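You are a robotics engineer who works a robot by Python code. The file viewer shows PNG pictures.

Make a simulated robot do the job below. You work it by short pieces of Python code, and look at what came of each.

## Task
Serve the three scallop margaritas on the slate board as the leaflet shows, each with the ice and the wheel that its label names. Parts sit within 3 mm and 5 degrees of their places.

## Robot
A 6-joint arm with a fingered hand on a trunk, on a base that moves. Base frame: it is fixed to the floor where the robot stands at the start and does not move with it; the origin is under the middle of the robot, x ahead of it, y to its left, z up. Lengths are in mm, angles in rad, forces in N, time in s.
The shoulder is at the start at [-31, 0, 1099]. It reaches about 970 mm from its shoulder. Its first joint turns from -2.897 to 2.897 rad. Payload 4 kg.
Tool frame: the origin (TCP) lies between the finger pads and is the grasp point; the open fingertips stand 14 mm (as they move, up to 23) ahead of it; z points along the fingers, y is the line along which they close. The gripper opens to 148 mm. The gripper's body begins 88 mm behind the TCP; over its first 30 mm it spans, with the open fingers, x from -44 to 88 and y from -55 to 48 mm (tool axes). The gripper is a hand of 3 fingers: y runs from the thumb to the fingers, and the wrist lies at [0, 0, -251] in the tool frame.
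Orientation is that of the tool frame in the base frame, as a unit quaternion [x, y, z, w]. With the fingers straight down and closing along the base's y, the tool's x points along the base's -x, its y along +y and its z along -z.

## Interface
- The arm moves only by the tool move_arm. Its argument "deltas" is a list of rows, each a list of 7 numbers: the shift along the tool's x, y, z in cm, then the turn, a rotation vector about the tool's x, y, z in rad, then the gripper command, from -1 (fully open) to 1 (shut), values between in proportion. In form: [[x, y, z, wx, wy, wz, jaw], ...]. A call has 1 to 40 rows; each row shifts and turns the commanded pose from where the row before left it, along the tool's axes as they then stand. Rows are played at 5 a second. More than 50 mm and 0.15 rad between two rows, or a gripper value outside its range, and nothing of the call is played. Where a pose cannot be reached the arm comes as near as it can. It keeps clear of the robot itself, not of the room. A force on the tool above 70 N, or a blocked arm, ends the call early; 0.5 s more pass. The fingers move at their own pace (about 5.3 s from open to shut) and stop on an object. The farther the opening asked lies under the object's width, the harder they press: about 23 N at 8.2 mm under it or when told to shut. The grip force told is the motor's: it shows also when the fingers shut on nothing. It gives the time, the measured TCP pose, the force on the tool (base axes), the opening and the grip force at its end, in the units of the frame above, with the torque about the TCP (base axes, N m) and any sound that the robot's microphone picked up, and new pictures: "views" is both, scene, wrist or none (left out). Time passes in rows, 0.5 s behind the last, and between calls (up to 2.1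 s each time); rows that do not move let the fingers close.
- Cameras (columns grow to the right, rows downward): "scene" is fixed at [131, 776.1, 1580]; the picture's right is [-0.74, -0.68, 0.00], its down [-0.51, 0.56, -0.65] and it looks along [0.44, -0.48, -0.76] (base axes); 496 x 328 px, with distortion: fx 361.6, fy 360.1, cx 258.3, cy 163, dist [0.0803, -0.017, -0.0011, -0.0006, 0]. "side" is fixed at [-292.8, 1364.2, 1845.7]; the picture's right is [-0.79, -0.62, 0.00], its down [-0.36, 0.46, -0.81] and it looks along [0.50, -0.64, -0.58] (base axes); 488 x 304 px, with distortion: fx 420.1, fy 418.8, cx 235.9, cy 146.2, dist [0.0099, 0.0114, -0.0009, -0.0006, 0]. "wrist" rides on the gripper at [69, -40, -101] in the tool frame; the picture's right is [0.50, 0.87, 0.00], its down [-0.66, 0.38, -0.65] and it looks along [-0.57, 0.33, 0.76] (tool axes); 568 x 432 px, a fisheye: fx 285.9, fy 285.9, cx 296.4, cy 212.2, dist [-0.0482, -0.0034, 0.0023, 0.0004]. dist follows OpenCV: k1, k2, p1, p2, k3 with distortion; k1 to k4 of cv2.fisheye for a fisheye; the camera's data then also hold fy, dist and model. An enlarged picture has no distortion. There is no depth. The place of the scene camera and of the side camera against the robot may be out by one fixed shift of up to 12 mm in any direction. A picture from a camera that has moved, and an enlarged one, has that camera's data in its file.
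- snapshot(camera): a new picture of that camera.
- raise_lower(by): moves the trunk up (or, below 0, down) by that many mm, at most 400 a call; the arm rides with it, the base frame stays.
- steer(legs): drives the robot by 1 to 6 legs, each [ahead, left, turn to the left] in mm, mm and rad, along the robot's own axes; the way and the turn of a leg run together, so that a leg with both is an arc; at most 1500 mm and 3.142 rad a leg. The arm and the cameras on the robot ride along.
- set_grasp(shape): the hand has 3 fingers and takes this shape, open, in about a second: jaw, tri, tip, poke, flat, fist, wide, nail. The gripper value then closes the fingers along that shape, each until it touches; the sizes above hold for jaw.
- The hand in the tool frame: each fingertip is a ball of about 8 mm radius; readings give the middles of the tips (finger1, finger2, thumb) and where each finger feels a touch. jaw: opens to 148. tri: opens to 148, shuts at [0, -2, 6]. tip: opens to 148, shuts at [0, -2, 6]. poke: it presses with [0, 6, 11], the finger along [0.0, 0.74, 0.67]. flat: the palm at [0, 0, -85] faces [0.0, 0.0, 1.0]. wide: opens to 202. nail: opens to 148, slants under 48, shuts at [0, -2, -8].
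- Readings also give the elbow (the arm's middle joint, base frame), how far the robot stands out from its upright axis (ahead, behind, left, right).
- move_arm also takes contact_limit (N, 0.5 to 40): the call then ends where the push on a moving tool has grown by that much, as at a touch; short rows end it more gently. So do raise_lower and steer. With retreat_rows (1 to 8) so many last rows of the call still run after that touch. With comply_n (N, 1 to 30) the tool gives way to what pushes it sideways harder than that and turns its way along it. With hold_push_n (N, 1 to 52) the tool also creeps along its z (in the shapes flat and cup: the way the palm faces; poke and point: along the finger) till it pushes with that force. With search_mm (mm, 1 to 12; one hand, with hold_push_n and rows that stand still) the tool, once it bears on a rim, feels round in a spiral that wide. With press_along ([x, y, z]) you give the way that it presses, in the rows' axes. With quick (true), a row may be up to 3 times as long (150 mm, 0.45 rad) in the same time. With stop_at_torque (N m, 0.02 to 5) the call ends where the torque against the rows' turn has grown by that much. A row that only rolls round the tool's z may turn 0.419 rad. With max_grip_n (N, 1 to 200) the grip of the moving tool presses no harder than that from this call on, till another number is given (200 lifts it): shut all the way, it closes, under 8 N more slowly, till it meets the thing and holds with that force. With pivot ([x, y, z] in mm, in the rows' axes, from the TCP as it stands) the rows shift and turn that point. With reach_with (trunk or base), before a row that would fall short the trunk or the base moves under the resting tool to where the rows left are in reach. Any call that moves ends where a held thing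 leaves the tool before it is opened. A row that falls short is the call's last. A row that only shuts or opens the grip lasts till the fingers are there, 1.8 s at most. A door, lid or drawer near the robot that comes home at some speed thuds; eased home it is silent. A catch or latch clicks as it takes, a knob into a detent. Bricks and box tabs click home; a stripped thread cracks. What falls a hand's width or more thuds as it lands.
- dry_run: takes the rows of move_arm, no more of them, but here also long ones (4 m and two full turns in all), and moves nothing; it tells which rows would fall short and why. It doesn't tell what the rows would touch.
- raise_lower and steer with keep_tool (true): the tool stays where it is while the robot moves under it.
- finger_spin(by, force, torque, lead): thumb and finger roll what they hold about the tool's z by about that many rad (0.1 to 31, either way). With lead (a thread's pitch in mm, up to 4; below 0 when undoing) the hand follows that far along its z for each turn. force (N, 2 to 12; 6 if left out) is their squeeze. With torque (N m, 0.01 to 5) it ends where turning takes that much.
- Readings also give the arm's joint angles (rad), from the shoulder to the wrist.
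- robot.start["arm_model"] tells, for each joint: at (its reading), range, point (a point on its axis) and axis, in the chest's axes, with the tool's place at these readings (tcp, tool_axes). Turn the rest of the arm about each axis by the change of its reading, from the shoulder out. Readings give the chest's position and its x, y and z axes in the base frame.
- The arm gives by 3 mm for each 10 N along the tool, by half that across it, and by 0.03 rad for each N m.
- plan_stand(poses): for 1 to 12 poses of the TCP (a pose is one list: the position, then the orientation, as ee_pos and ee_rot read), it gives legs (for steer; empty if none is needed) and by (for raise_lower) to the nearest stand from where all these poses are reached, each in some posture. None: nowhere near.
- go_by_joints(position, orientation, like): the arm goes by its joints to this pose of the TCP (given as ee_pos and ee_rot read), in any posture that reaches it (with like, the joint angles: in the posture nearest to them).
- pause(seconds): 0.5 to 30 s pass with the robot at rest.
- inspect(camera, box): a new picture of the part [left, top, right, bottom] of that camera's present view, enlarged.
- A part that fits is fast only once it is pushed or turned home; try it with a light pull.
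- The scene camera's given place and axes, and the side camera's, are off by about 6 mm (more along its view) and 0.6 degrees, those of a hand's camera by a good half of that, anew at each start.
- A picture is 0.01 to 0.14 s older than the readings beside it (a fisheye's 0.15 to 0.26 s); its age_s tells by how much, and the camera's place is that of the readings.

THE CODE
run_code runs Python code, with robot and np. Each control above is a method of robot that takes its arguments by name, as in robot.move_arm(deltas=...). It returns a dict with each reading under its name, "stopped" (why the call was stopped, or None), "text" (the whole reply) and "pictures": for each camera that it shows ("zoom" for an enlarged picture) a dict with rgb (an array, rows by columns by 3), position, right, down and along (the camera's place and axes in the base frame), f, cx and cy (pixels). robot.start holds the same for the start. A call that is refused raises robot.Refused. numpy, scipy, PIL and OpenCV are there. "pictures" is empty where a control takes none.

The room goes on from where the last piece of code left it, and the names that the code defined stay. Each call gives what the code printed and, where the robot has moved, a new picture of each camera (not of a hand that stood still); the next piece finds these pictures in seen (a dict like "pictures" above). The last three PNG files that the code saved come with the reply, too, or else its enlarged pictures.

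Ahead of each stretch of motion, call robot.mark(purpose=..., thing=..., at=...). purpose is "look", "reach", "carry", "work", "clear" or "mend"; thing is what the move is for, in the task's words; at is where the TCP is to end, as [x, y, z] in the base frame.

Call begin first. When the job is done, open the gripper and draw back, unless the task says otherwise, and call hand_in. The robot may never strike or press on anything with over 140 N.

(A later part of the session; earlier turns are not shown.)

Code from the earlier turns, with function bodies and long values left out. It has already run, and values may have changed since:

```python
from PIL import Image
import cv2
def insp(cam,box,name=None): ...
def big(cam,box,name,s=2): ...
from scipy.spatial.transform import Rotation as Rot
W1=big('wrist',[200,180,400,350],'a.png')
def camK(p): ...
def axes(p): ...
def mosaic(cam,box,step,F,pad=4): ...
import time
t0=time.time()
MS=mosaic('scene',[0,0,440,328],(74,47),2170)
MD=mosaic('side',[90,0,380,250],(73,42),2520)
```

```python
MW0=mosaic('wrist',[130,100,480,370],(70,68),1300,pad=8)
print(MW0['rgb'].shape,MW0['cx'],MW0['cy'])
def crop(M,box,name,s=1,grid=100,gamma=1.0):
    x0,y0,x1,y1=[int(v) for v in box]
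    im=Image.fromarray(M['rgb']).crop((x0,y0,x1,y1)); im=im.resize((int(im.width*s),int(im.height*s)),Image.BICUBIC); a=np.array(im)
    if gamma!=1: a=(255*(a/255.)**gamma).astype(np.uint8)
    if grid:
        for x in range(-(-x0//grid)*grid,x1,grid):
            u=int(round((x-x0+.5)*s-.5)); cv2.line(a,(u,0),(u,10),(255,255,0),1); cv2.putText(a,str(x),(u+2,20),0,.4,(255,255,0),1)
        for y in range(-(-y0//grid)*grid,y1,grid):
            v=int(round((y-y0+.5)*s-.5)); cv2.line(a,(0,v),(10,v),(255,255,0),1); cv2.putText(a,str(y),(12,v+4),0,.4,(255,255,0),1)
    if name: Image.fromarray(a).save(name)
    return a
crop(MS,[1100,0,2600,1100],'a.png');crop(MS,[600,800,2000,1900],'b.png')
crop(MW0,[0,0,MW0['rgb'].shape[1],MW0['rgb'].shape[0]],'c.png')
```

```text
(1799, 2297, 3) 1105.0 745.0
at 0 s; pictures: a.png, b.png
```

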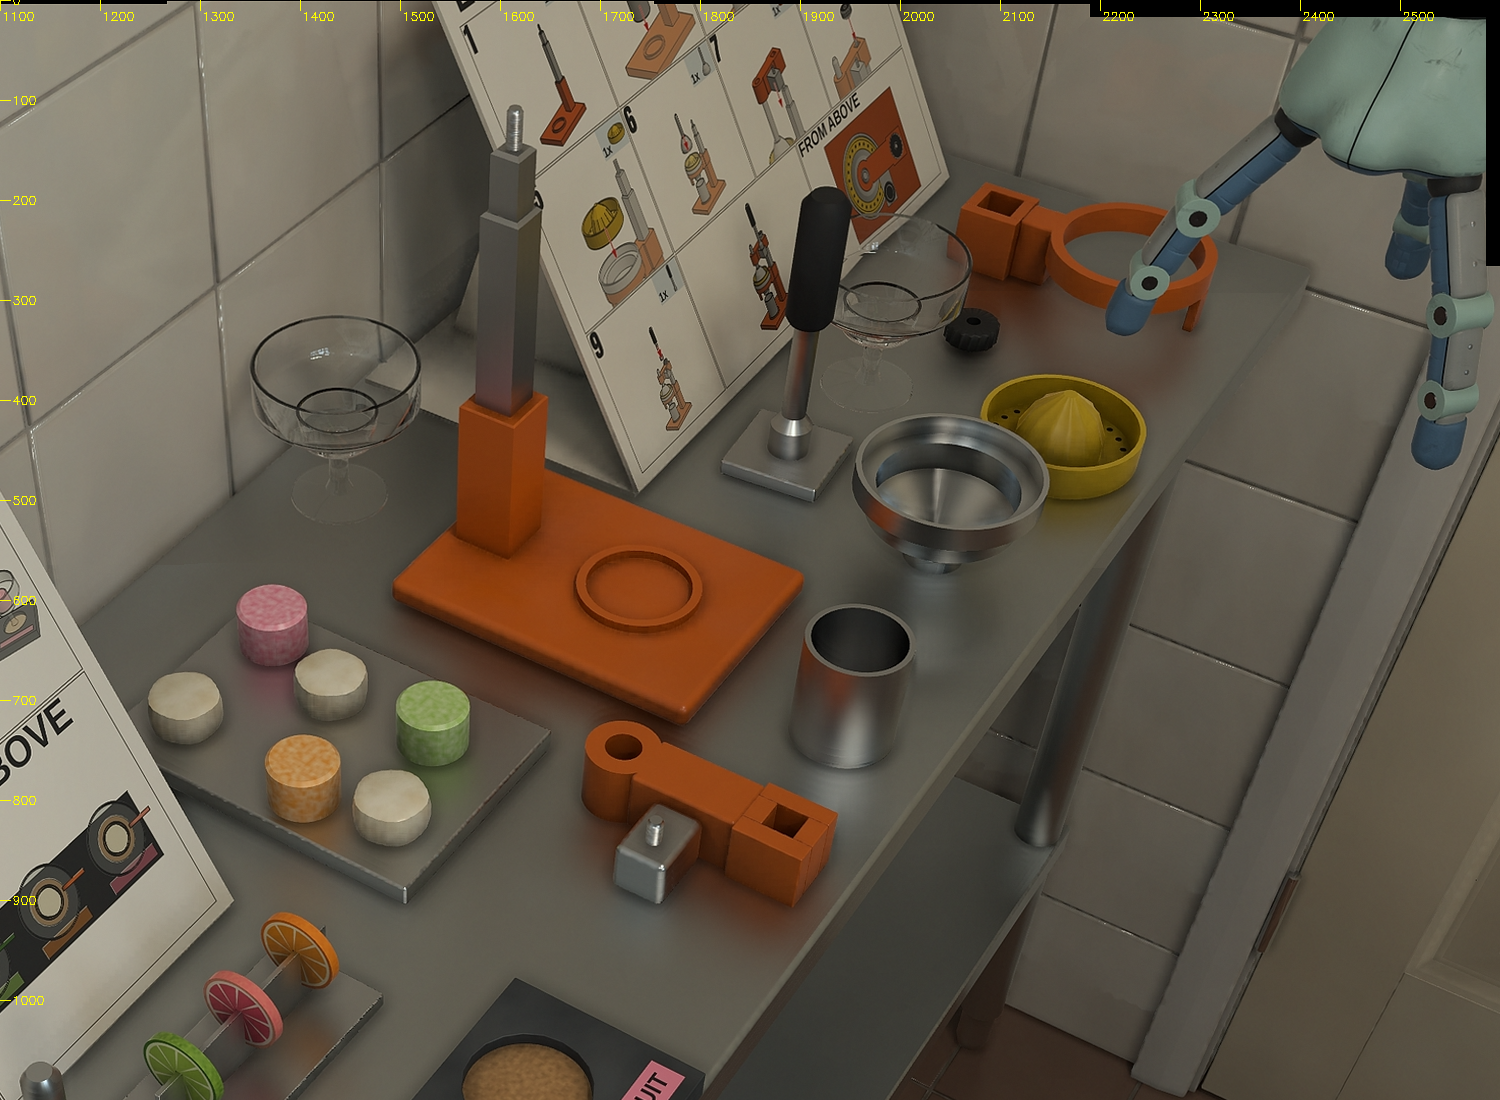

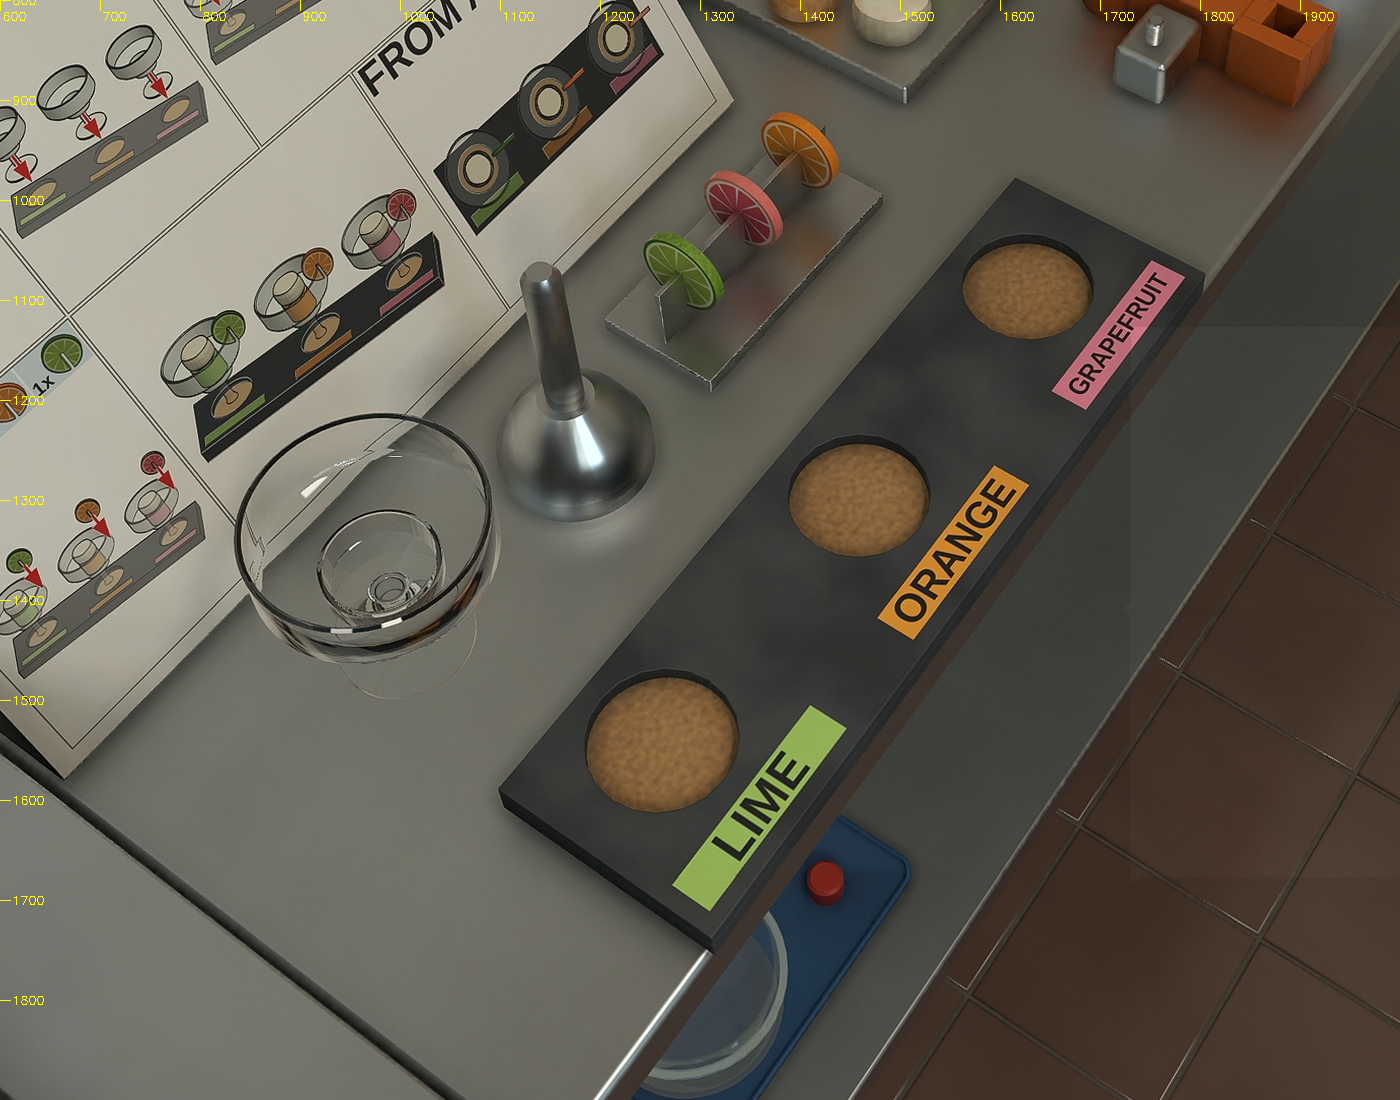

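```python
crop(MW0,[700,450,1900,1600],'a.png');crop(MW0,[0,400,1000,1600],'b.png');crop(MW0,[1500,500,2297,1700],'c.png')
```

```text
at 0 s; pictures: a.png, b.png, c.png
```

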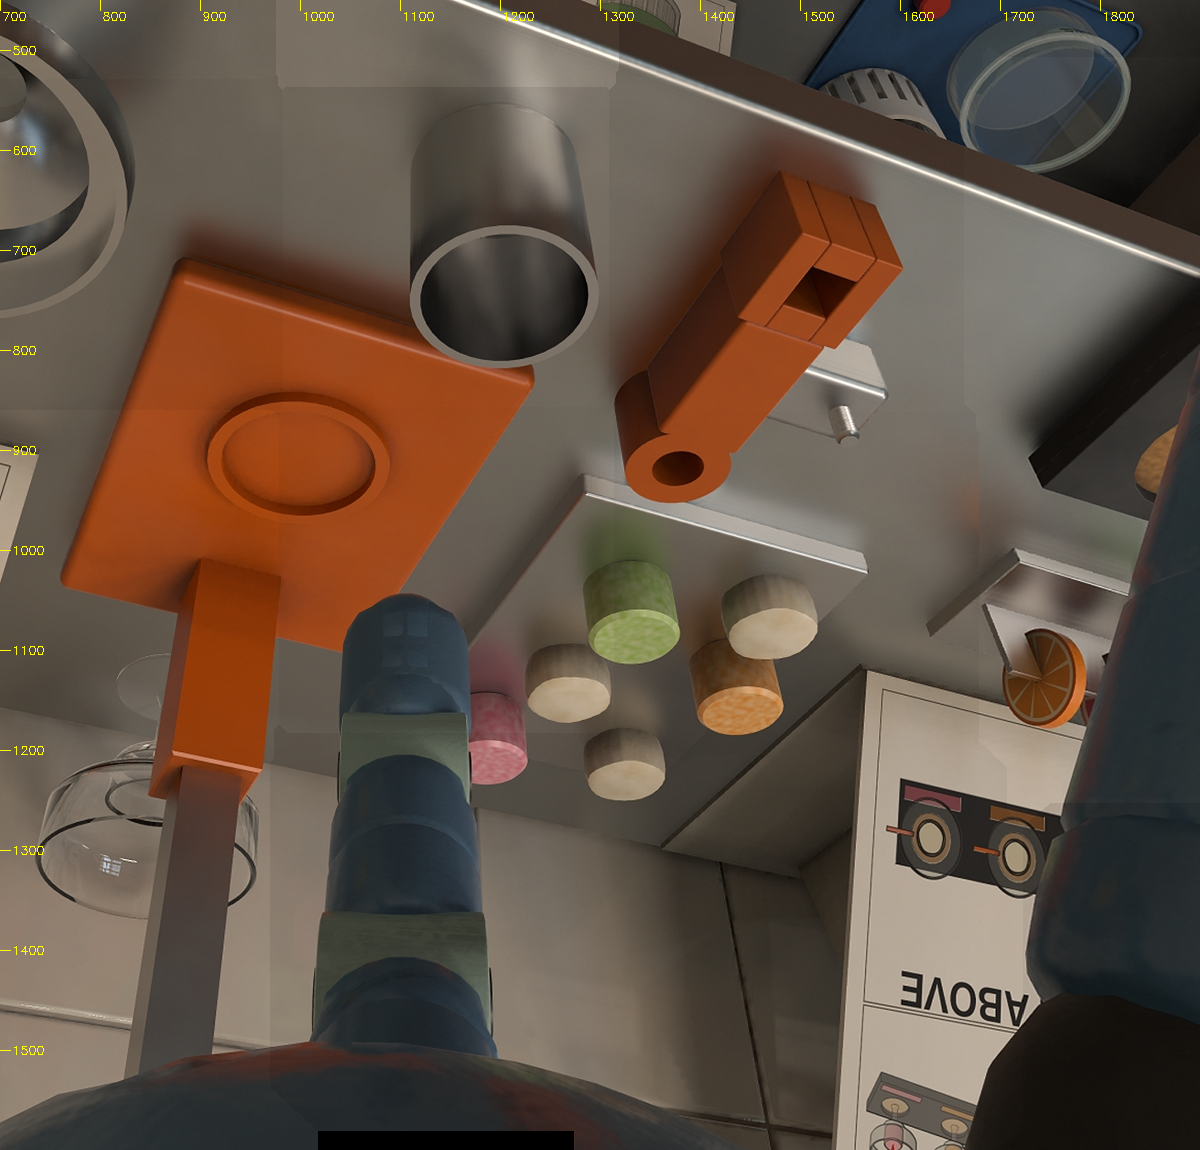

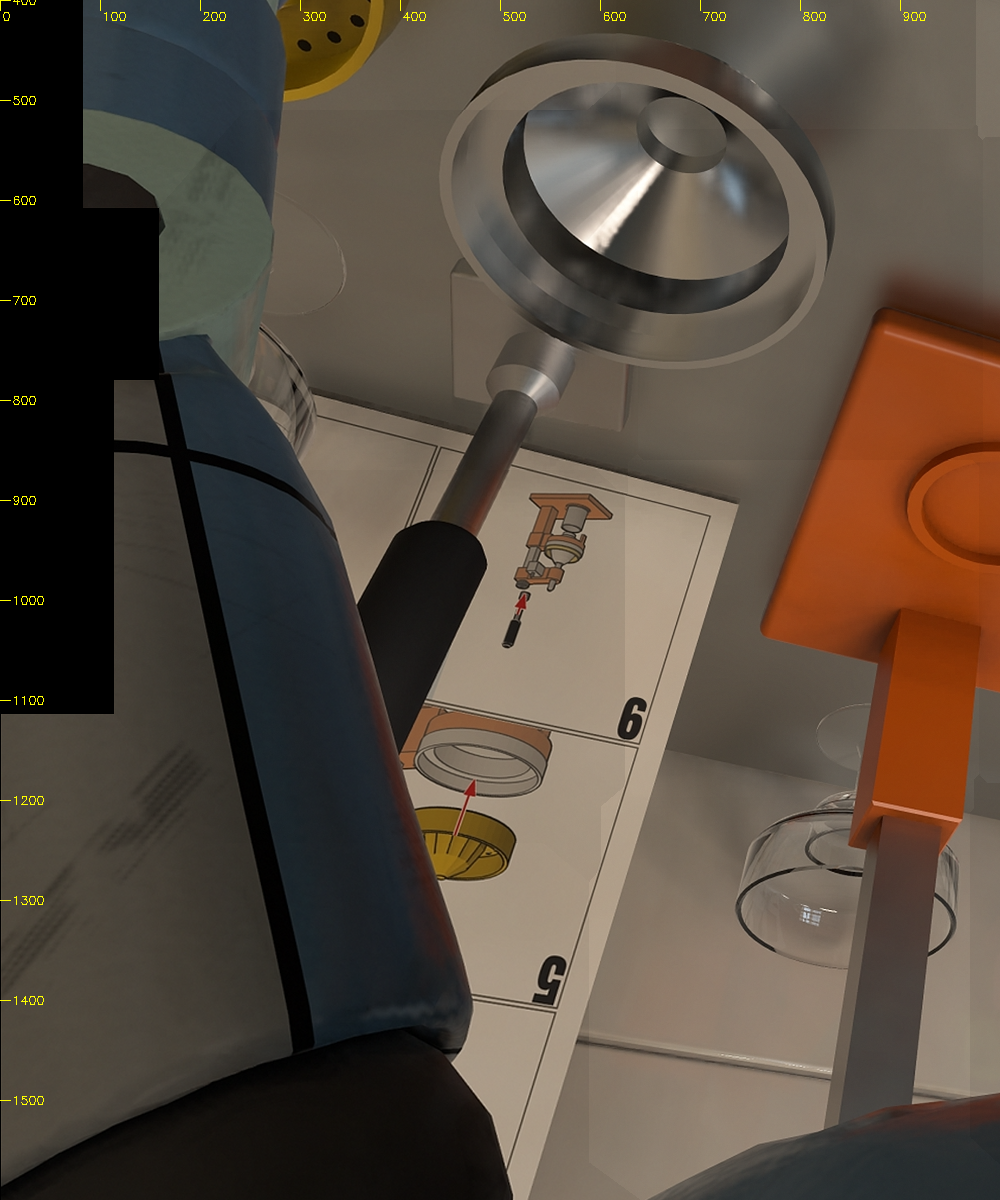

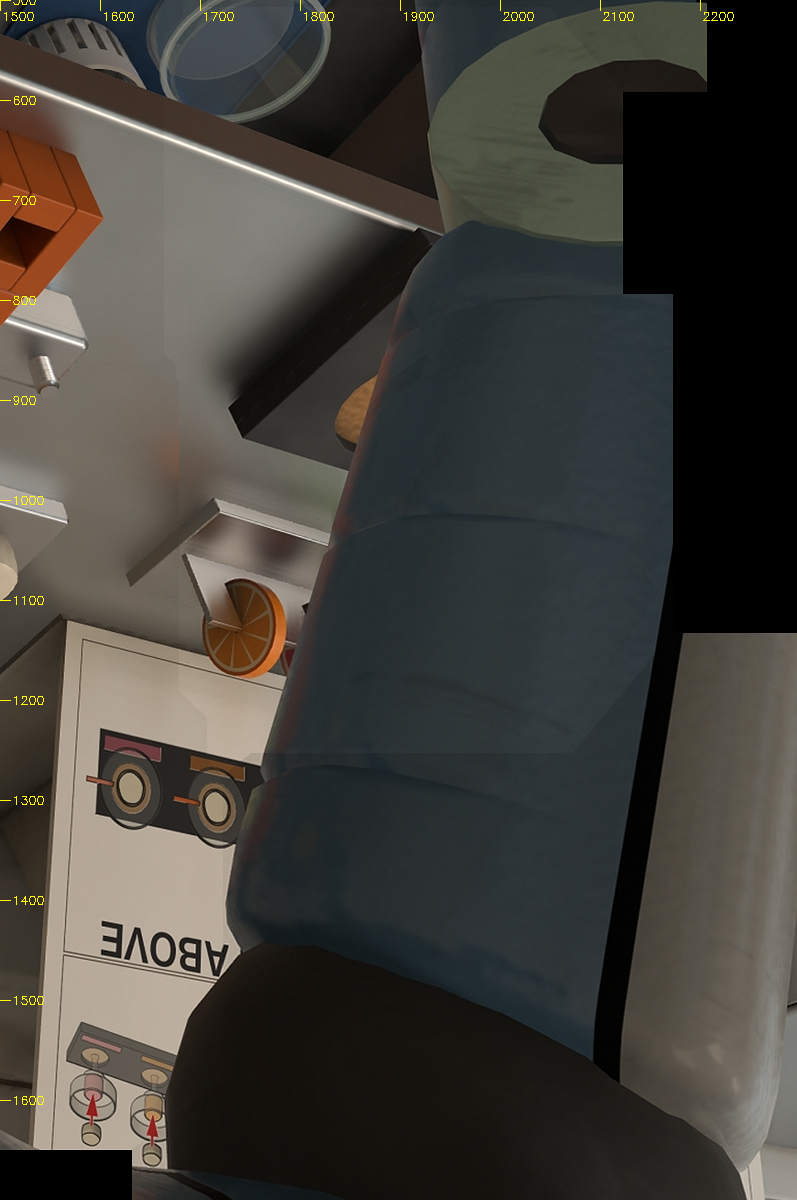

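```python
OBS={
'cup':dict(S=(1960,640),D=(1178,741),W0=(1204.5,746.5)),
'ring':dict(S=(1739,586.5),D=(1026,728),W0=(998.5,912.5)),
'hole':dict(S=(1723.5,747),D=(1021.5,816),W0=(1378,918)),
'sq':dict(S=(1886.5,818.5),D=(1136.5,852),W0=(1520,741.5)),
'iceG':dict(S=(1533,706),D=(888.5,798.5),W0=(1333.5,1088)),
'iceO':dict(S=(1403,761),D=(801.5,832.5),W0=(1440,1162)),
'l1':dict(S=(1316,901),D=(745,923),W0=(1583,1139)),
'l2':dict(S=(1742,474),D=(1024,666),W0=(710,916)),
'b1':dict(S=(1615.5,978.5),D=(959,952),W0=(1742,937)),
't1':dict(S=(1505,888),D=(877.5,909),W0=(1567,1021)),
't2':dict(S=(1649,733),D=(970,817),W0=(1286,943)),
'r1':dict(S=(1482,996),D=(866,968),W0=(1719,1011)),
'l3':dict(S=(1183,669),D=(660,757),W0=(1564,1453)),
'l4':dict(S=(1685,332),D=(977,567),W0=(639,1147)),
'f2':dict(S=(2224,316),D=(1321,509)),
'f1':dict(S=(2535,446),D=(1508,571)),
'th':dict(S=(2506,259)),
}
IM=dict(S=MS,D=MD,W0=MW0)
def sheet(items,name,r=30,s=4,cols=6):
    ts=[]
    for (lab,M,uv) in items:
        A=np.array([[s,0,r*s-uv[0]*s],[0,s,r*s-uv[1]*s]],float)
        a=cv2.warpAffine(M['rgb'],A,(2*r*s,2*r*s),flags=cv2.INTER_CUBIC); c=r*s
        for d in (-1,1):
            cv2.line(a,(c+4*d,c),(c+14*d,c),(0,255,255),1);cv2.line(a,(c,c+4*d),(c,c+14*d),(0,255,255),1)
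        cv2.putText(a,lab,(3,14),0,.5,(255,255,0),1); ts.append(a)
    while len(ts)%cols: ts.append(ts[0]*0)
    Image.fromarray(np.vstack([np.hstack(ts[i:i+cols]) for i in range(0,len(ts),cols)])).save(name)
it=[(n+c,IM[c],uv) for n,o in OBS.items() for c,uv in o.items()]
sheet(it[:24],'a.png');sheet(it[24:],'b.png')
```

```text
at 0 s; pictures: a.png, b.png
```

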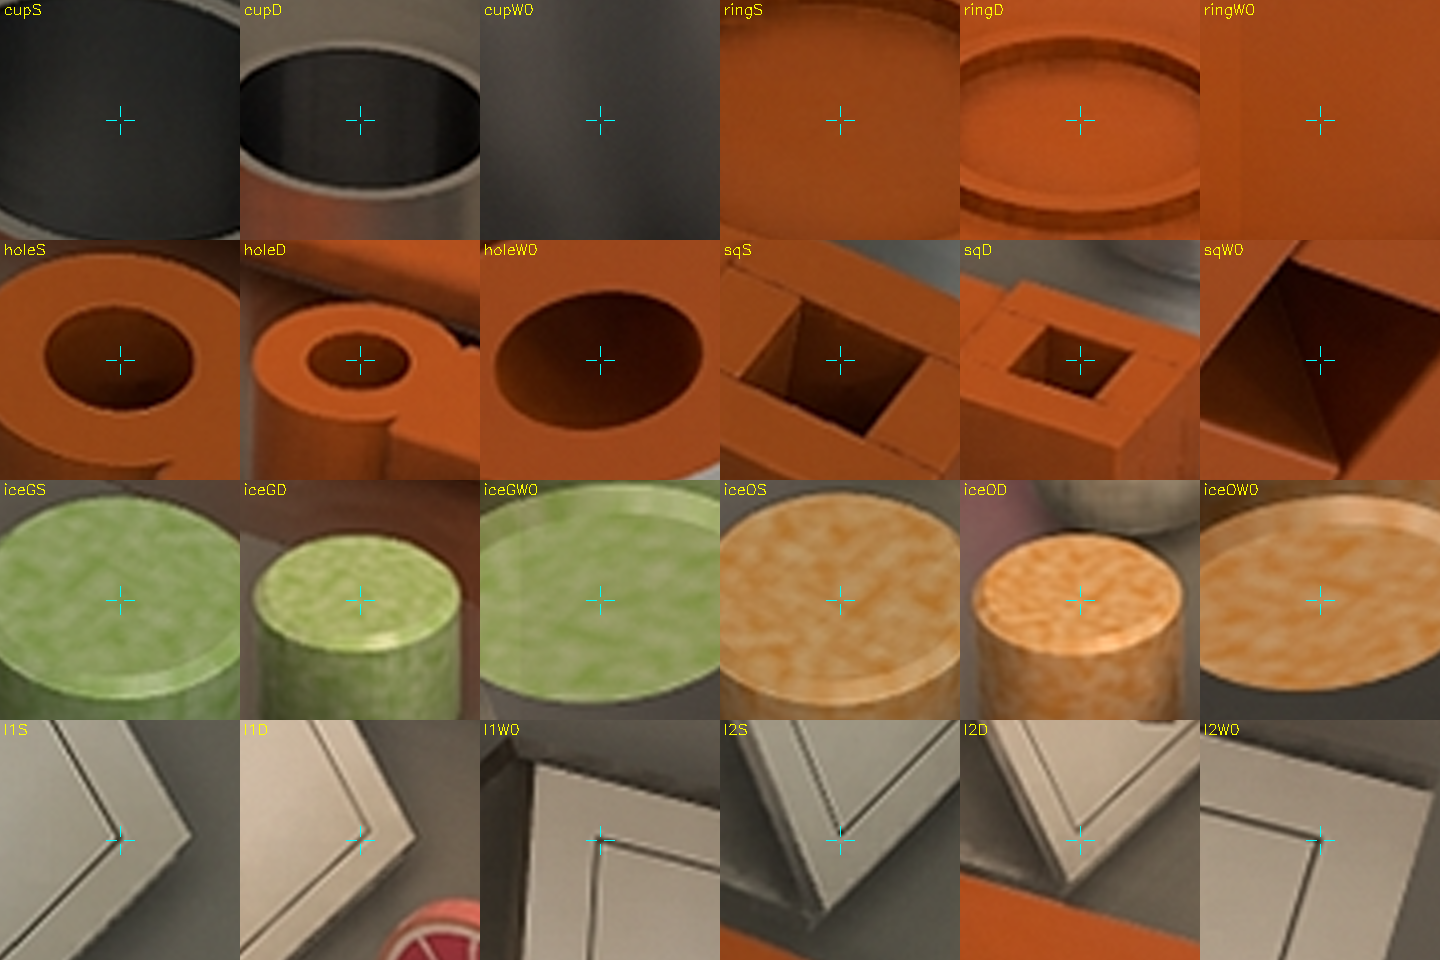

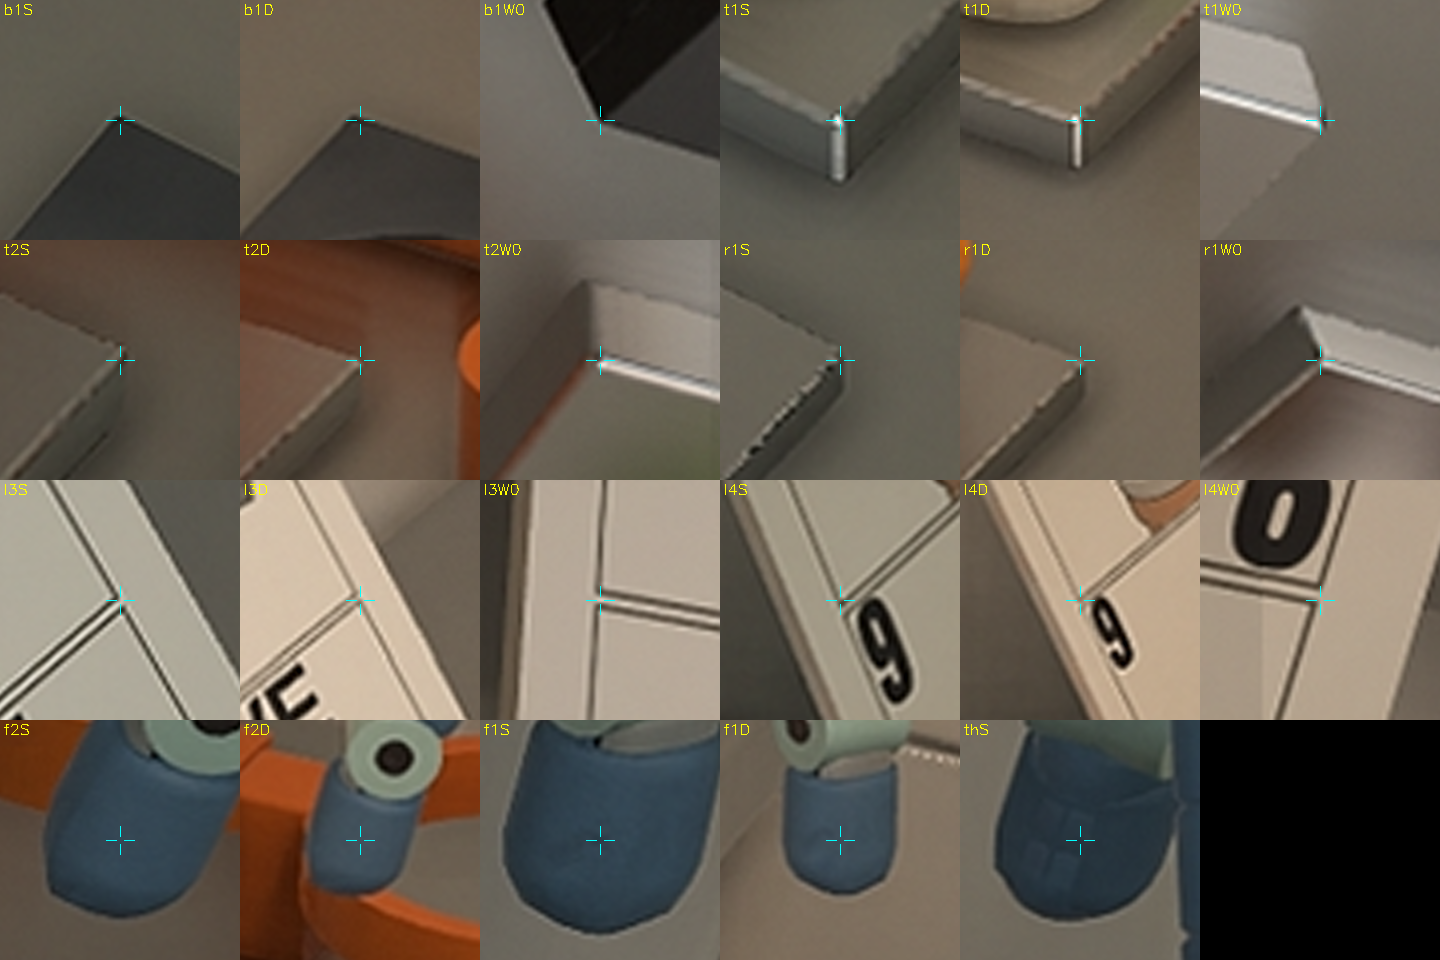

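```python
from scipy.optimize import least_squares
def adj(n,c,du,dv): OBS[n][c]=(OBS[n][c][0]+du,OBS[n][c][1]+dv)
adj('ring','D',0,1);adj('hole','S',-.3,-.5);adj('hole','D',-.4,.3);adj('sq','D',-2,.5);adj('sq','S',-2,1.5);adj('iceG','D',-.5,-2);adj('iceO','D',-.5,-2);adj('iceG','S',0,-2);adj('iceO','S',0,-1.7);adj('iceG','W0',0,1.5);adj('iceO','W0',0,1)
adj('l1','D',2.5,-2);adj('l2','D',0,-1.7);adj('l2','S',0,-.7);adj('l2','W0',-.5,0);adj('b1','D',-.7,-.7);adj('b1','S',0,-.7);adj('t1','D',-.8,0);adj('l3','D',0,-.7);adj('l4','W0',0,-1.5);adj('l4','S',1,2);adj('l4','D',1,0)
adj('f2','S',-1,1);adj('f1','S',0,4);adj('th','S',-1,3);adj('f2','D',-1,2);adj('f1','D',0,1.5)
OBS.update({
'b2':dict(S=(1099,1589),D=(653,1277)),'b3':dict(S=(1312,1737),D=(798,1339)),'b4':dict(S=(1805,1072),D=(1089,995)),
'L1':dict(S=(1272.5,1684.5),D=(771,1314)),'L2':dict(S=(1310,1710),D=(798,1325)),'L3':dict(S=(1446,1528),D=(873,1235)),'L4':dict(S=(1410.5,1505.5),D=(848,1225)),
'G1':dict(S=(1652,1191),D=(991,1062)),'G2':dict(S=(1686,1209),D=(1015,1070)),'G3':dict(S=(1785,1077),D=(1075,998)),'G4':dict(S=(1752,1061),D=(1053,991)),
'r2':dict(S=(1311,1182),D=(762,1073)),'post':dict(S=(1615,108),D=(924.5,408)),'l5':dict(S=(2049,177),D=(1237,474)),
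})
def proj(C,P):
    q=(np.asarray(P,float)-C['position'])@C['R']; return np.stack([C['cx']+C['f']*q[...,0]/q[...,2],C['cy']+C['f']*q[...,1]/q[...,2]],-1)
def ray(C,uv):
    uv=np.asarray(uv,float); d=np.stack([(uv[...,0]-C['cx'])/C['f'],(uv[...,1]-C['cy'])/C['f'],np.ones(uv.shape[:-1])],-1)@C['R'].T
    return d/np.linalg.norm(d,axis=-1,keepdims=True)
def onz(C,uv,z):
    d=ray(C,uv); return C['position']+d*((z-C['position'][2])/d[...,2])[...,None]
def tri(obs):
    A=np.zeros((3,3));b=np.zeros(3)
    for C,uv in obs:
        d=ray(C,uv);M=np.eye(3)-np.outer(d,d);A+=M;b+=M@C['position']
    return np.linalg.solve(A,b)
CORR=dict(S=np.zeros(6),D=np.zeros(6),W=np.zeros(6))
def cc(p,k,e=None):
    e=CORR[k] if e is None else e
    R=axes(p); d=dict(p); d['position']=np.array(p['position'],float)+R@e[:3]; d['R']=R@Rot.from_rotvec(e[3:]).as_matrix(); return d
st=robot.start
def tips(r): return np.array(r['ee_pos'])+Rot.from_quat(r['ee_rot']).apply(np.array(r['fingertips']))
KN=dict(zip(['f1','f2','th'],tips(st)))
names=[n for n in OBS if n not in KN]
P0=np.array([tri([(cc(IM[c],c[0]),uv) for c,uv in OBS[n].items()]) for n in names])
for n,p in zip(names,P0): print(n,p.round(1))
LEV=[['t1','t2'],['iceG','iceO'],['hole','sq'],['r1','r2'],['b1','b2','b3','b4','L1','L2','L3','L4','G1','G2','G3','G4']]
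def res(x):
    E=dict(S=x[:6],D=x[6:12],W=x[12:18]);sh=x[18:21];P=dict(zip(names,x[21:].reshape(-1,3)));P.update(KN)
    C={c:cc(IM[c],c[0],E[c[0]]) for c in IM}
    r=[]
    for n,o in OBS.items():
        for c,uv in o.items(): r+=list((proj(C[c],P[n])-uv)/(2.5 if n in KN else 1))
    for g in LEV:
        z=np.array([P[n][2] for n in g]); r+=list((z-z.mean())/.3)
    for k in 'SD': r+=list((E[k][:3]-axes(IM[k]).T@sh)/[4,4,7])+list(E[k][3:]/.007)
    r+=list(sh/6)+list(E['W'][:3]/2.5)+list(E['W'][3:]/.004)
    return np.array(r)
s=least_squares(res,np.r_[np.zeros(21),P0.ravel()],x_scale='jac',loss='soft_l1')
x=s.x;print(s.cost,x[:21].round(4));CORR=dict(S=x[:6],D=x[6:12],W=x[12:18])
PT=dict(zip(names,x[21:].reshape(-1,3)));PT.update(KN)
for n in OBS: print(n,PT[n].round(1),[(c,(proj(cc(IM[c],c[0]),PT[n])-uv).round(1).tolist()) for c,uv in OBS[n].items()])
sd=np.sqrt(np.diag(np.linalg.inv(s.jac.T@s.jac)));print(sd[:30].round(3))
```

```text
cup [516.9  13.  868. ]
ring [651.8  13.1 826.7]
hole [574.6 125.8 837.8]
sq [486.  113.  837.3]
iceG [661.3 170.  842.5]
iceO [682.4 242.1 842.2]
l1 [666.6 319.7 814.3]
l2 [718.8 -76.5 817.8]
b1 [526.1 264.5 821.2]
t1 [605.5 252.6 813.9]
t2 [622.6 122.9 815.1]
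r1 [571.3 306.7 809.9]
l3 [731.7 328.5 927.3]
l4 [761.7 -70.7 892.7]
b2 [483.5 613.9 803.9]
b3 [384.9 598.6 801.7]
b4 [443.2 224.1 791.3]
L1 [408.2 595.3 804.9]
L2 [391.  592.3 804.4]
L3 [405.  505.8 801.9]
L4 [421.6 508.7 802.6]
G1 [450.6 325.9 795.3]
G2 [433.6 322.9 795.2]
G3 [447.9 233.7 792.5]
G4 [464.7 236.2 792.1]
r2 [564.7 423.3 792.8]
post [ 741.1   26.  1070.9]
l5 [ 932.9 -775.5  642. ]
16.93751308885904 [-4.96500e+00 -2.27130e+00  2.62710e+00 -4.80000e-03  2.80000e-03
  7.10000e-03 -1.09470e+00 -4.83130e+00  1.48877e+01  5.00000e-04
 -6.40000e-03  2.20000e-03 -2.20100e+00  2.93760e+00 -1.58060e+00
  1.20000e-03 -1.90000e-03 -1.40000e-03  4.75550e+00 -1.90350e+00
 -1.46900e-01]
cup [523.8  15.  865.4] [('S', [0.2, 0.2]), ('D', [0.2, 0.3]), ('W0', [-0.1, 0.3])]
ring [659.6  14.1 824.1] [('S', [-0.1, -0.0]), ('D', [-0.2, -0.5]), ('W0', [0.1, -0.3])]
hole [581.2 128.2 836.2] [('S', [-0.2, 0.4]), ('D', [0.1, -0.0]), ('W0', [-0.2, -0.1])]
sq [492.2 115.9 836.1] [('S', [0.8, 0.3]), ('D', [-0.1, -0.2]), ('W0', [-0.1, 0.6])]
iceG [668.  172.  841.7] [('S', [-0.4, -0.4]), ('D', [-0.1, -1.0]), ('W0', [0.4, -0.7])]
iceO [688.8 244.2 841.8] [('S', [-0.6, -0.1]), ('D', [0.3, -0.6]), ('W0', [0.2, -0.7])]
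l1 [672.8 321.9 814.3] [('S', [-0.0, 0.1]), ('D', [0.0, -0.1]), ('W0', [-0.0, -0.0])]
l2 [727.7 -76.9 814.1] [('S', [0.1, -0.3]), ('D', [-0.5, -0.3]), ('W0', [0.2, -0.3])]
b1 [532.1 267.6 821.2] [('S', [0.0, -0.2]), ('D', [-0.6, -0.4]), ('W0', [0.2, -0.4])]
t1 [611.6 255.1 813.5] [('S', [-0.0, 0.7]), ('D', [0.5, -0.0]), ('W0', [-0.4, 0.5])]
t2 [629.7 125.  813.4] [('S', [0.3, -0.8]), ('D', [-0.6, 0.6]), ('W0', [0.2, -0.1])]
r1 [577.2 309.4 809.9] [('S', [-0.6, -1.0]), ('D', [0.7, 1.0]), ('W0', [0.2, -0.1])]
l3 [737.5 330.4 927.7] [('S', [0.1, 0.6]), ('D', [0.0, -0.0]), ('W0', [-0.3, 0.4])]
l4 [770.1 -70.9 889.6] [('S', [0.3, 1.0]), ('D', [-0.0, 0.7]), ('W0', [-0.4, 0.7])]
f2 [ 463.   -50.6 1042.7] [('S', [2.6, -0.0]), ('D', [0.1, 0.7])]
f1 [ 321.5  -50.4 1043.4] [('S', [-1.7, -3.3]), ('D', [-1.6, -1.4])]
th [ 391.7 -173.3 1041.9] [('S', [0.3, 1.4])]
b2 [482.4 622.  821.2] [('S', [0.1, 0.4]), ('D', [-0.2, -1.5])]
b3 [384.6 608.2 821.2] [('S', [-0.4, 0.3]), ('D', [0.6, -0.9])]
b4 [434.6 253.3 821.2] [('S', [0.0, -0.2]), ('D', [-0.1, 0.3])]
L1 [408.6 604.  821.3] [('S', [0.2, -0.2]), ('D', [-0.3, 0.6])]
L2 [391.8 601.5 821.3] [('S', [0.7, -0.1]), ('D', [-1.6, 0.3])]
L3 [403.8 518.1 821.2] [('S', [0.1, -0.1]), ('D', [-0.1, 0.2])]
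L4 [420.3 520.5 821.2] [('S', [-0.3, -0.2]), ('D', [0.5, 0.4])]
G1 [444.3 347.7 821.2] [('S', [-0.3, 0.1]), ('D', [0.4, -0.3])]
G2 [427.7 345.1 821.2] [('S', [0.1, 0.1]), ('D', [-0.1, -0.1])]
G3 [439.6 261.5 821.2] [('S', [-0.3, -0.3]), ('D', [0.5, 0.5])]
G4 [455.8 264.1 821.2] [('S', [-0.0, -0.1]), ('D', [0.1, 0.1])]
r2 [561.  435.8 809.9] [('S', [-0.1, -0.1]), ('D', [0.2, 0.1])]
post [ 753.    20.3 1064.2] [('S', [0.1, 0.0]), ('D', [-0.1, -0.0])]
l5 [ 777.5 -476.   811.2] [('S', [0.2, -0.1]), ('D', [-0.2, 0.2])]
[4.3360e+00 3.3100e+00 5.9160e+00 3.0000e-03 4.0000e-03 3.0000e-03
 6.0340e+00 4.3650e+00 1.1413e+01 3.0000e-03 3.0000e-03 3.0000e-03
 3.3480e+00 2.1580e+00 1.8260e+00 3.0000e-03 4.0000e-03 3.0000e-03
 5.4790e+00 5.2630e+00 4.4080e+00 2.1050e+00 3.0740e+00 2.9470e+00
 3.0610e+00 3.2790e+00 3.3380e+00 2.5350e+00 3.0370e+00 3.1620e+00]
at 0 s; pictures: none, as the robot has not moved
```

```python
from scipy.ndimage import map_coordinates, gaussian_filter
CS,CD,CW0=cc(MS,'S'),cc(MD,'D'),cc(MW0,'W')
def circ(c,r,n=120,u=(1,0,0),v=(0,1,0),a0=0,a1=2*np.pi):
    a=np.linspace(a0,a1,n); return np.array(c,float)+r*(np.outer(np.cos(a),u)+np.outer(np.sin(a),v))
def over(C,curves,name=None,box=None,s=3,pad=30,gamma=1,size=None):
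    uv=[proj(C,c) for c in curves]
    if box is None:
        al=np.vstack(uv); box=[*(al.min(0)-pad),*(al.max(0)+pad)]
    x0,y0,x1,y1=box
    if size:
        m=max(x1-x0,y1-y0);cx,cy=(x0+x1)/2,(y0+y1)/2;x0,x1,y0,y1=cx-m/2,cx+m/2,cy-m/2,cy+m/2;s=size/m
    a=cv2.warpAffine(C['rgb'],np.array([[s,0,-x0*s],[0,s,-y0*s]],float),(int(round((x1-x0)*s)),int(round((y1-y0)*s))),flags=cv2.INTER_CUBIC)
    if gamma!=1: a=(255*(a/255.)**gamma).astype(np.uint8)
    cols=[(0,255,255),(255,0,255),(255,255,0),(0,255,0),(255,0,0),(80,120,255)]
    for i,q in enumerate(uv):
        for p in np.atleast_2d(q): cv2.circle(a,(int(round((p[0]-x0)*s*8)),int(round((p[1]-y0)*s*8))),8,cols[i%6],-1,cv2.LINE_AA,3)
    if name: Image.fromarray(a).save(name)
    return a
def gray(C,sig=.7):
    return gaussian_filter(C['rgb'].astype(np.float32).mean(2),sig)
def edgepts(C,P,w=5,mode='dark',G=None,thr=3):
    G=gray(C) if G is None else G
    uv=proj(C,P); t=np.gradient(uv,axis=0); t/=np.linalg.norm(t,axis=1,keepdims=True); n=np.c_[t[:,1],-t[:,0]]
    if ((uv-uv.mean(0))*n).sum()<0: n=-n
    ss=np.arange(-w-3,w+3.01,.25); Q=uv[:,None]+ss[None,:,None]*n[:,None]
    v=map_coordinates(G,[Q[...,1],Q[...,0]],order=1)
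    if mode=='dark': sc=(v[:,:-24]+v[:,24:])/2-v[:,12:-12]
    elif mode=='light': sc=-((v[:,:-24]+v[:,24:])/2-v[:,12:-12])
    else:
        sc=(v[:,16:-8]-v[:,8:-16]); sc={'abs':abs(sc),'up':sc,'down':-sc}[mode]
    k=sc.argmax(1); m=(sc.max(1)>thr)&(k>0)&(k<sc.shape[1]-1)
    return (uv+ss[12:-12][k][:,None]*n)[m]
def fitc(obs,c,r,fixz=True,fixr=False):
    def un(x): return np.array([x[0],x[1],c[2] if fixz else x[2]]),(r if fixr else x[3])
    def f(x):
        c1,r1=un(x)
        return np.concatenate([np.linalg.norm(onz(C,uv,c1[2])[:,:2]-c1[:2],axis=1)-r1 for C,uv in obs]+[1e-4*(x[2:]-[c[2],r])])
    s=least_squares(f,[*c,r],loss='cauchy',f_scale=.3); c1,r1=un(s.x); return c1,r1,np.median(abs(s.fun))
def track(Cs,c,r,mode='dark',ws=(10,5,3),fixz=True,fixr=False,a0=0,a1=2*np.pi,Gs=None,thr=3):
    Gs=Gs or [gray(C) for C in Cs]
    for w in ws:
        obs=[(C,edgepts(C,circ(c,r,160,a0=a0,a1=a1),w,mode,G,thr)) for C,G in zip(Cs,Gs)]
        c,r,e=fitc(obs,c,r,fixz,fixr)
    return c,r,e
ZT=805.5
for n,rim,foot in [('A',(965,1323),(1008,1435)),('B',(1436,363),(1440,494)),('C',(1985,260),(1966,384))]:
    f=onz(CS,foot,ZT+2); d=ray(CS,rim); t=((f-CS['position'])[:2]@d[:2])/(d[:2]@d[:2]); print(n,f.round(1),(CS['position']+t*d).round(1))
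c=tri([(CS,(1436,363)),(CW0,(848,1317))]);print(c)
print(track([CS,CD,CW0],c,48,fixz=False))
REC={}
for n,uv in [('L',(1262,1541)),('O',(1460,1296)),('G',(1628,1086))]:
    c=onz(CS,uv,821.2); print(n,c.round(1)); REC[n]=c
Image.fromarray(np.hstack([over(CS,[circ(REC[n],30,40)],size=450) for n in 'LOG'])).save('a.png')
```

```text
A [564.6 600.6 807.5] [564.9 601.2 892.4]
B [849.9  47.3 807.5] [849.9  47.2 894.8]
C [ 686.3 -244.6  807.5] [ 688.3 -243.5  890.9]
[852.34967286  44.49228196 891.29209666]
(array([853.71081899,  44.13971131, 891.10719519]), np.float64(45.562368461528806), np.float64(0.2253139833301745))
L [451.6 568.3 821.2]
O [469.3 439.9 821.2]
G [487.7 311.6 821.2]
at 0 s; pictures: a.png
```

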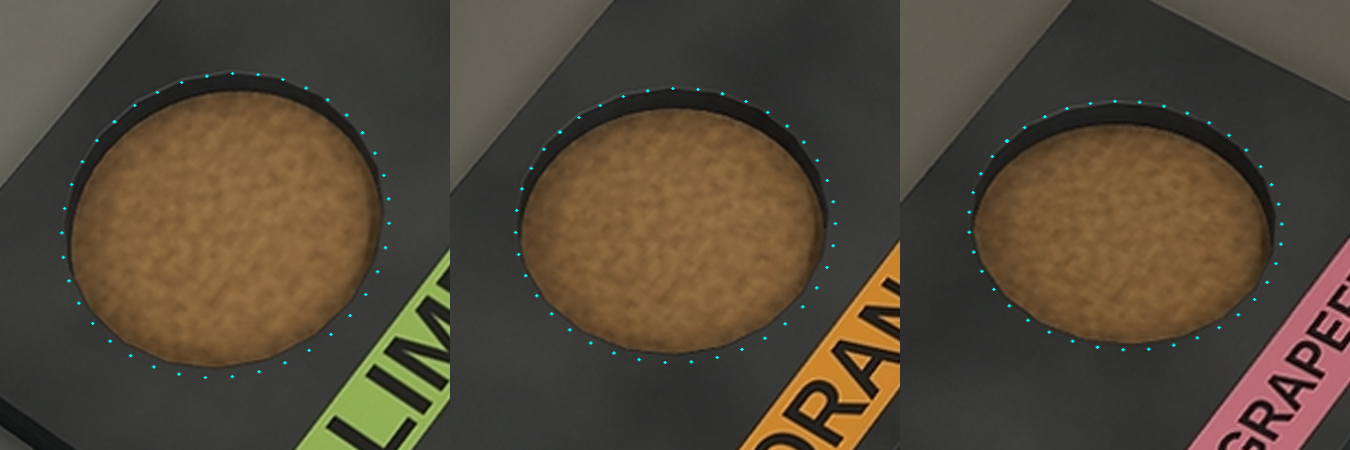

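```python
GS,GD,GW0=gray(CS),gray(CD),gray(CW0)
GL={}
for n,c in [('A',(565,601,891.1)),('B',(853.7,44.1,891.1)),('C',(688.3,-243.5,891.1))]:
    c,r,e=track([CS,CD],np.array(c),45.6,Gs=[GS,GD]); print(n,c.round(1),r,e); GL[n]=c
def gl(c,prof): return [circ([c[0],c[1],ZT+h],r,36) for r,h in prof]
prof=[(46.5,85.6),(46.5,66),(22,54),(22,42),(26,2),(5,20)]
Image.fromarray(np.vstack([np.hstack([over(C,gl(GL[n],prof),size=520,pad=12) for n in 'ABC']) for C in (CS,CD)])).save('a.png')
over(CW0,gl(GL['B'],prof),'b.png',size=800)
```

```text
A [567.6 600.  891.1] 45.55996545627456 0.20556115798894226
B [853.8  44.1 891.1] 45.54348999368978 0.20989041111760542
C [ 688.4 -248.7  891.1] 45.63625133309661 0.3363864602009201
at 0 s; pictures: a.png, b.png
```

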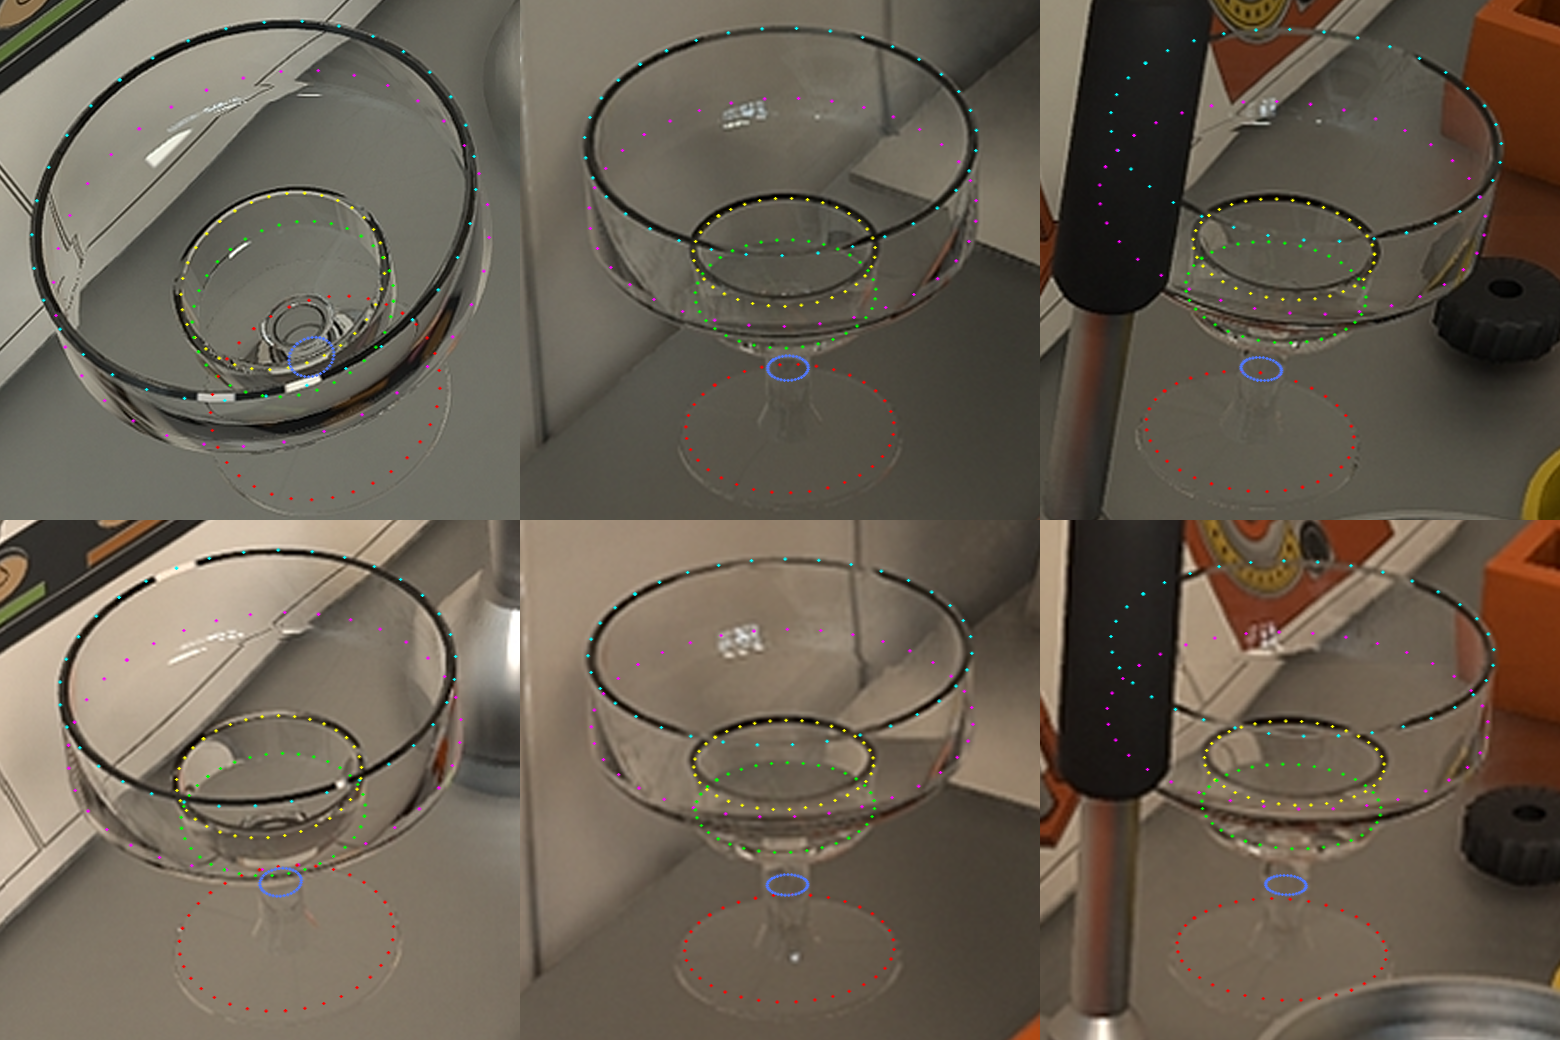

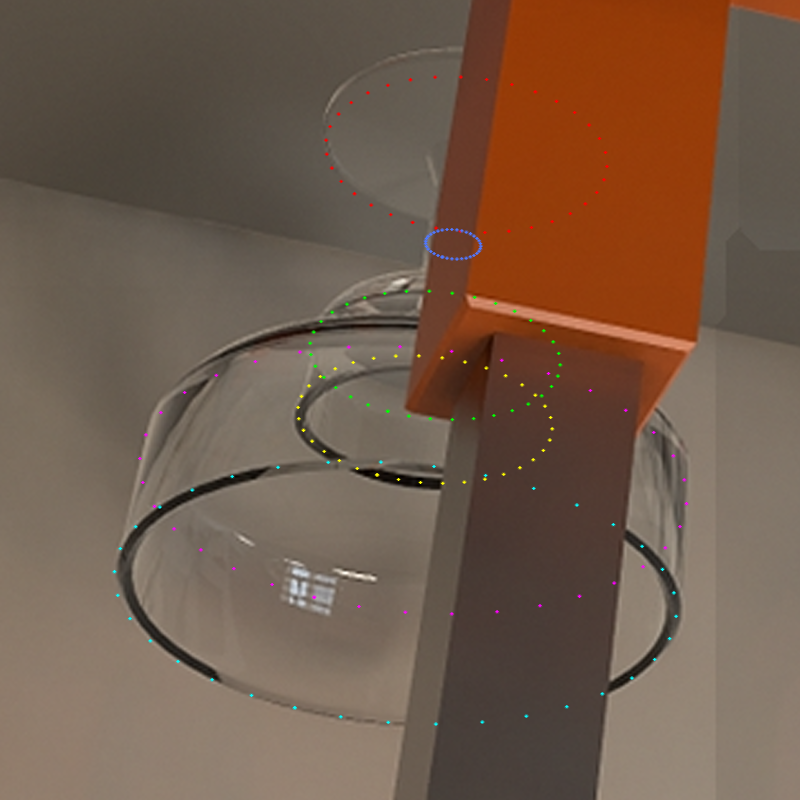

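```python
p=big('side',[280,0,488,304],'a.png')
U=np.array(PT['b2'][:2]-PT['b1'][:2])+np.array(PT['b3'][:2]-PT['b4'][:2]);U/=np.linalg.norm(U);TH=np.arctan2(-U[0],U[1]);print('yaw',np.degrees(TH))
N=np.array([U[1],-U[0]])
def show(n,p): print(n,np.round(p,1),'n,u=',round(p[:2]@N,1),round(p[:2]@U,1))
for n,uv in [('wall1',(1333,495)),('wall2',(1180,622)),('edge1',(2408,268)),('edge2',(1803,1072)),('edge3',(1196,1898)),('lever',(1887,455)),('pestle',(1178,1255)),('leafBL',(665,1578)),('leafBR',(1333,901))]: show(n,onz(CS,uv,ZT))
for n,s_,d_ in [('levertop',(1927,197),(1136,467)),('pestletop',(1141,1072),(664.5,958))]: show(n,tri([(CS,s_),(CD,d_)]))
def vert(C,uv,xy):
    d=ray(C,uv); t=((np.array(xy[:2])-C['position'][:2])@d[:2])/(d[:2]@d[:2]); return C['position']+t*d
show('lt',vert(CS,(1927,197),onz(CS,(1887,455),ZT)));show('pt',vert(CS,(1141,1072),onz(CS,(1178,1255),ZT)))
def quat(yaw,tilt=(0,0,0)): return (Rot.from_rotvec(tilt)*Rot.from_euler('z',yaw)*Rot.from_quat([0,1,0,0])).as_quat()
def pose(p,yaw): return [float(v) for v in (*p,*quat(yaw))]
for n,ps in [('B',[pose([854,44,890],0)]),('C',[pose([688,-249,890],0)]),('A',[pose([568,600,890],0)]),('all',[pose([854,44,890],0),pose([688,-249,890],0),pose([568,600,890],0),pose([488,312,900],0),pose([451,568,900],0)])]:
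    print(n,robot.plan_stand(poses=ps)['text'])
```

```text
yaw 8.003508180400816
wall1 [897.1  87.3 805.5] n,u= 900.5 -38.5
wall2 [879.9 221.7 805.5] n,u= 902.2 97.1
edge1 [ 548.  -544.2  805.5] n,u= 466.9 -615.2
edge2 [441.4 243.1 805.5] n,u= 471.0 179.3
edge3 [379.4 670.6 805.5] n,u= 469.0 611.3
lever [ 681.7 -156.9  805.5] n,u= 653.3 -250.3
pestle [578.4 497.8 805.5] n,u= 642.1 412.4
leafBL [615.4 726.  805.5] n,u= 710.4 633.2
leafBR [672.8 311.1 805.5] n,u= 709.6 214.4
levertop [ 680.6 -154.   971.7] n,u= 652.5 -247.2
pestletop [579.7 496.4 929.2] n,u= 643.2 410.8
lt [ 682.1 -156.7  970. ] n,u= 653.6 -250.2
pt [577.9 497.1 931.1] n,u= 641.5 411.8
B legs: [[300.0, 0.0, 0.0]]
by: 0.0
C legs: [[150.0, -150.0, 0.0]]
by: 0.0
A legs: [[225.0, 225.0, 0.0]]
by: 0.0
all legs: [[300.0, 75.0, 0.0]]
by: 0.0
at 0 s; pictures: scene, wrist, side, a.png
```

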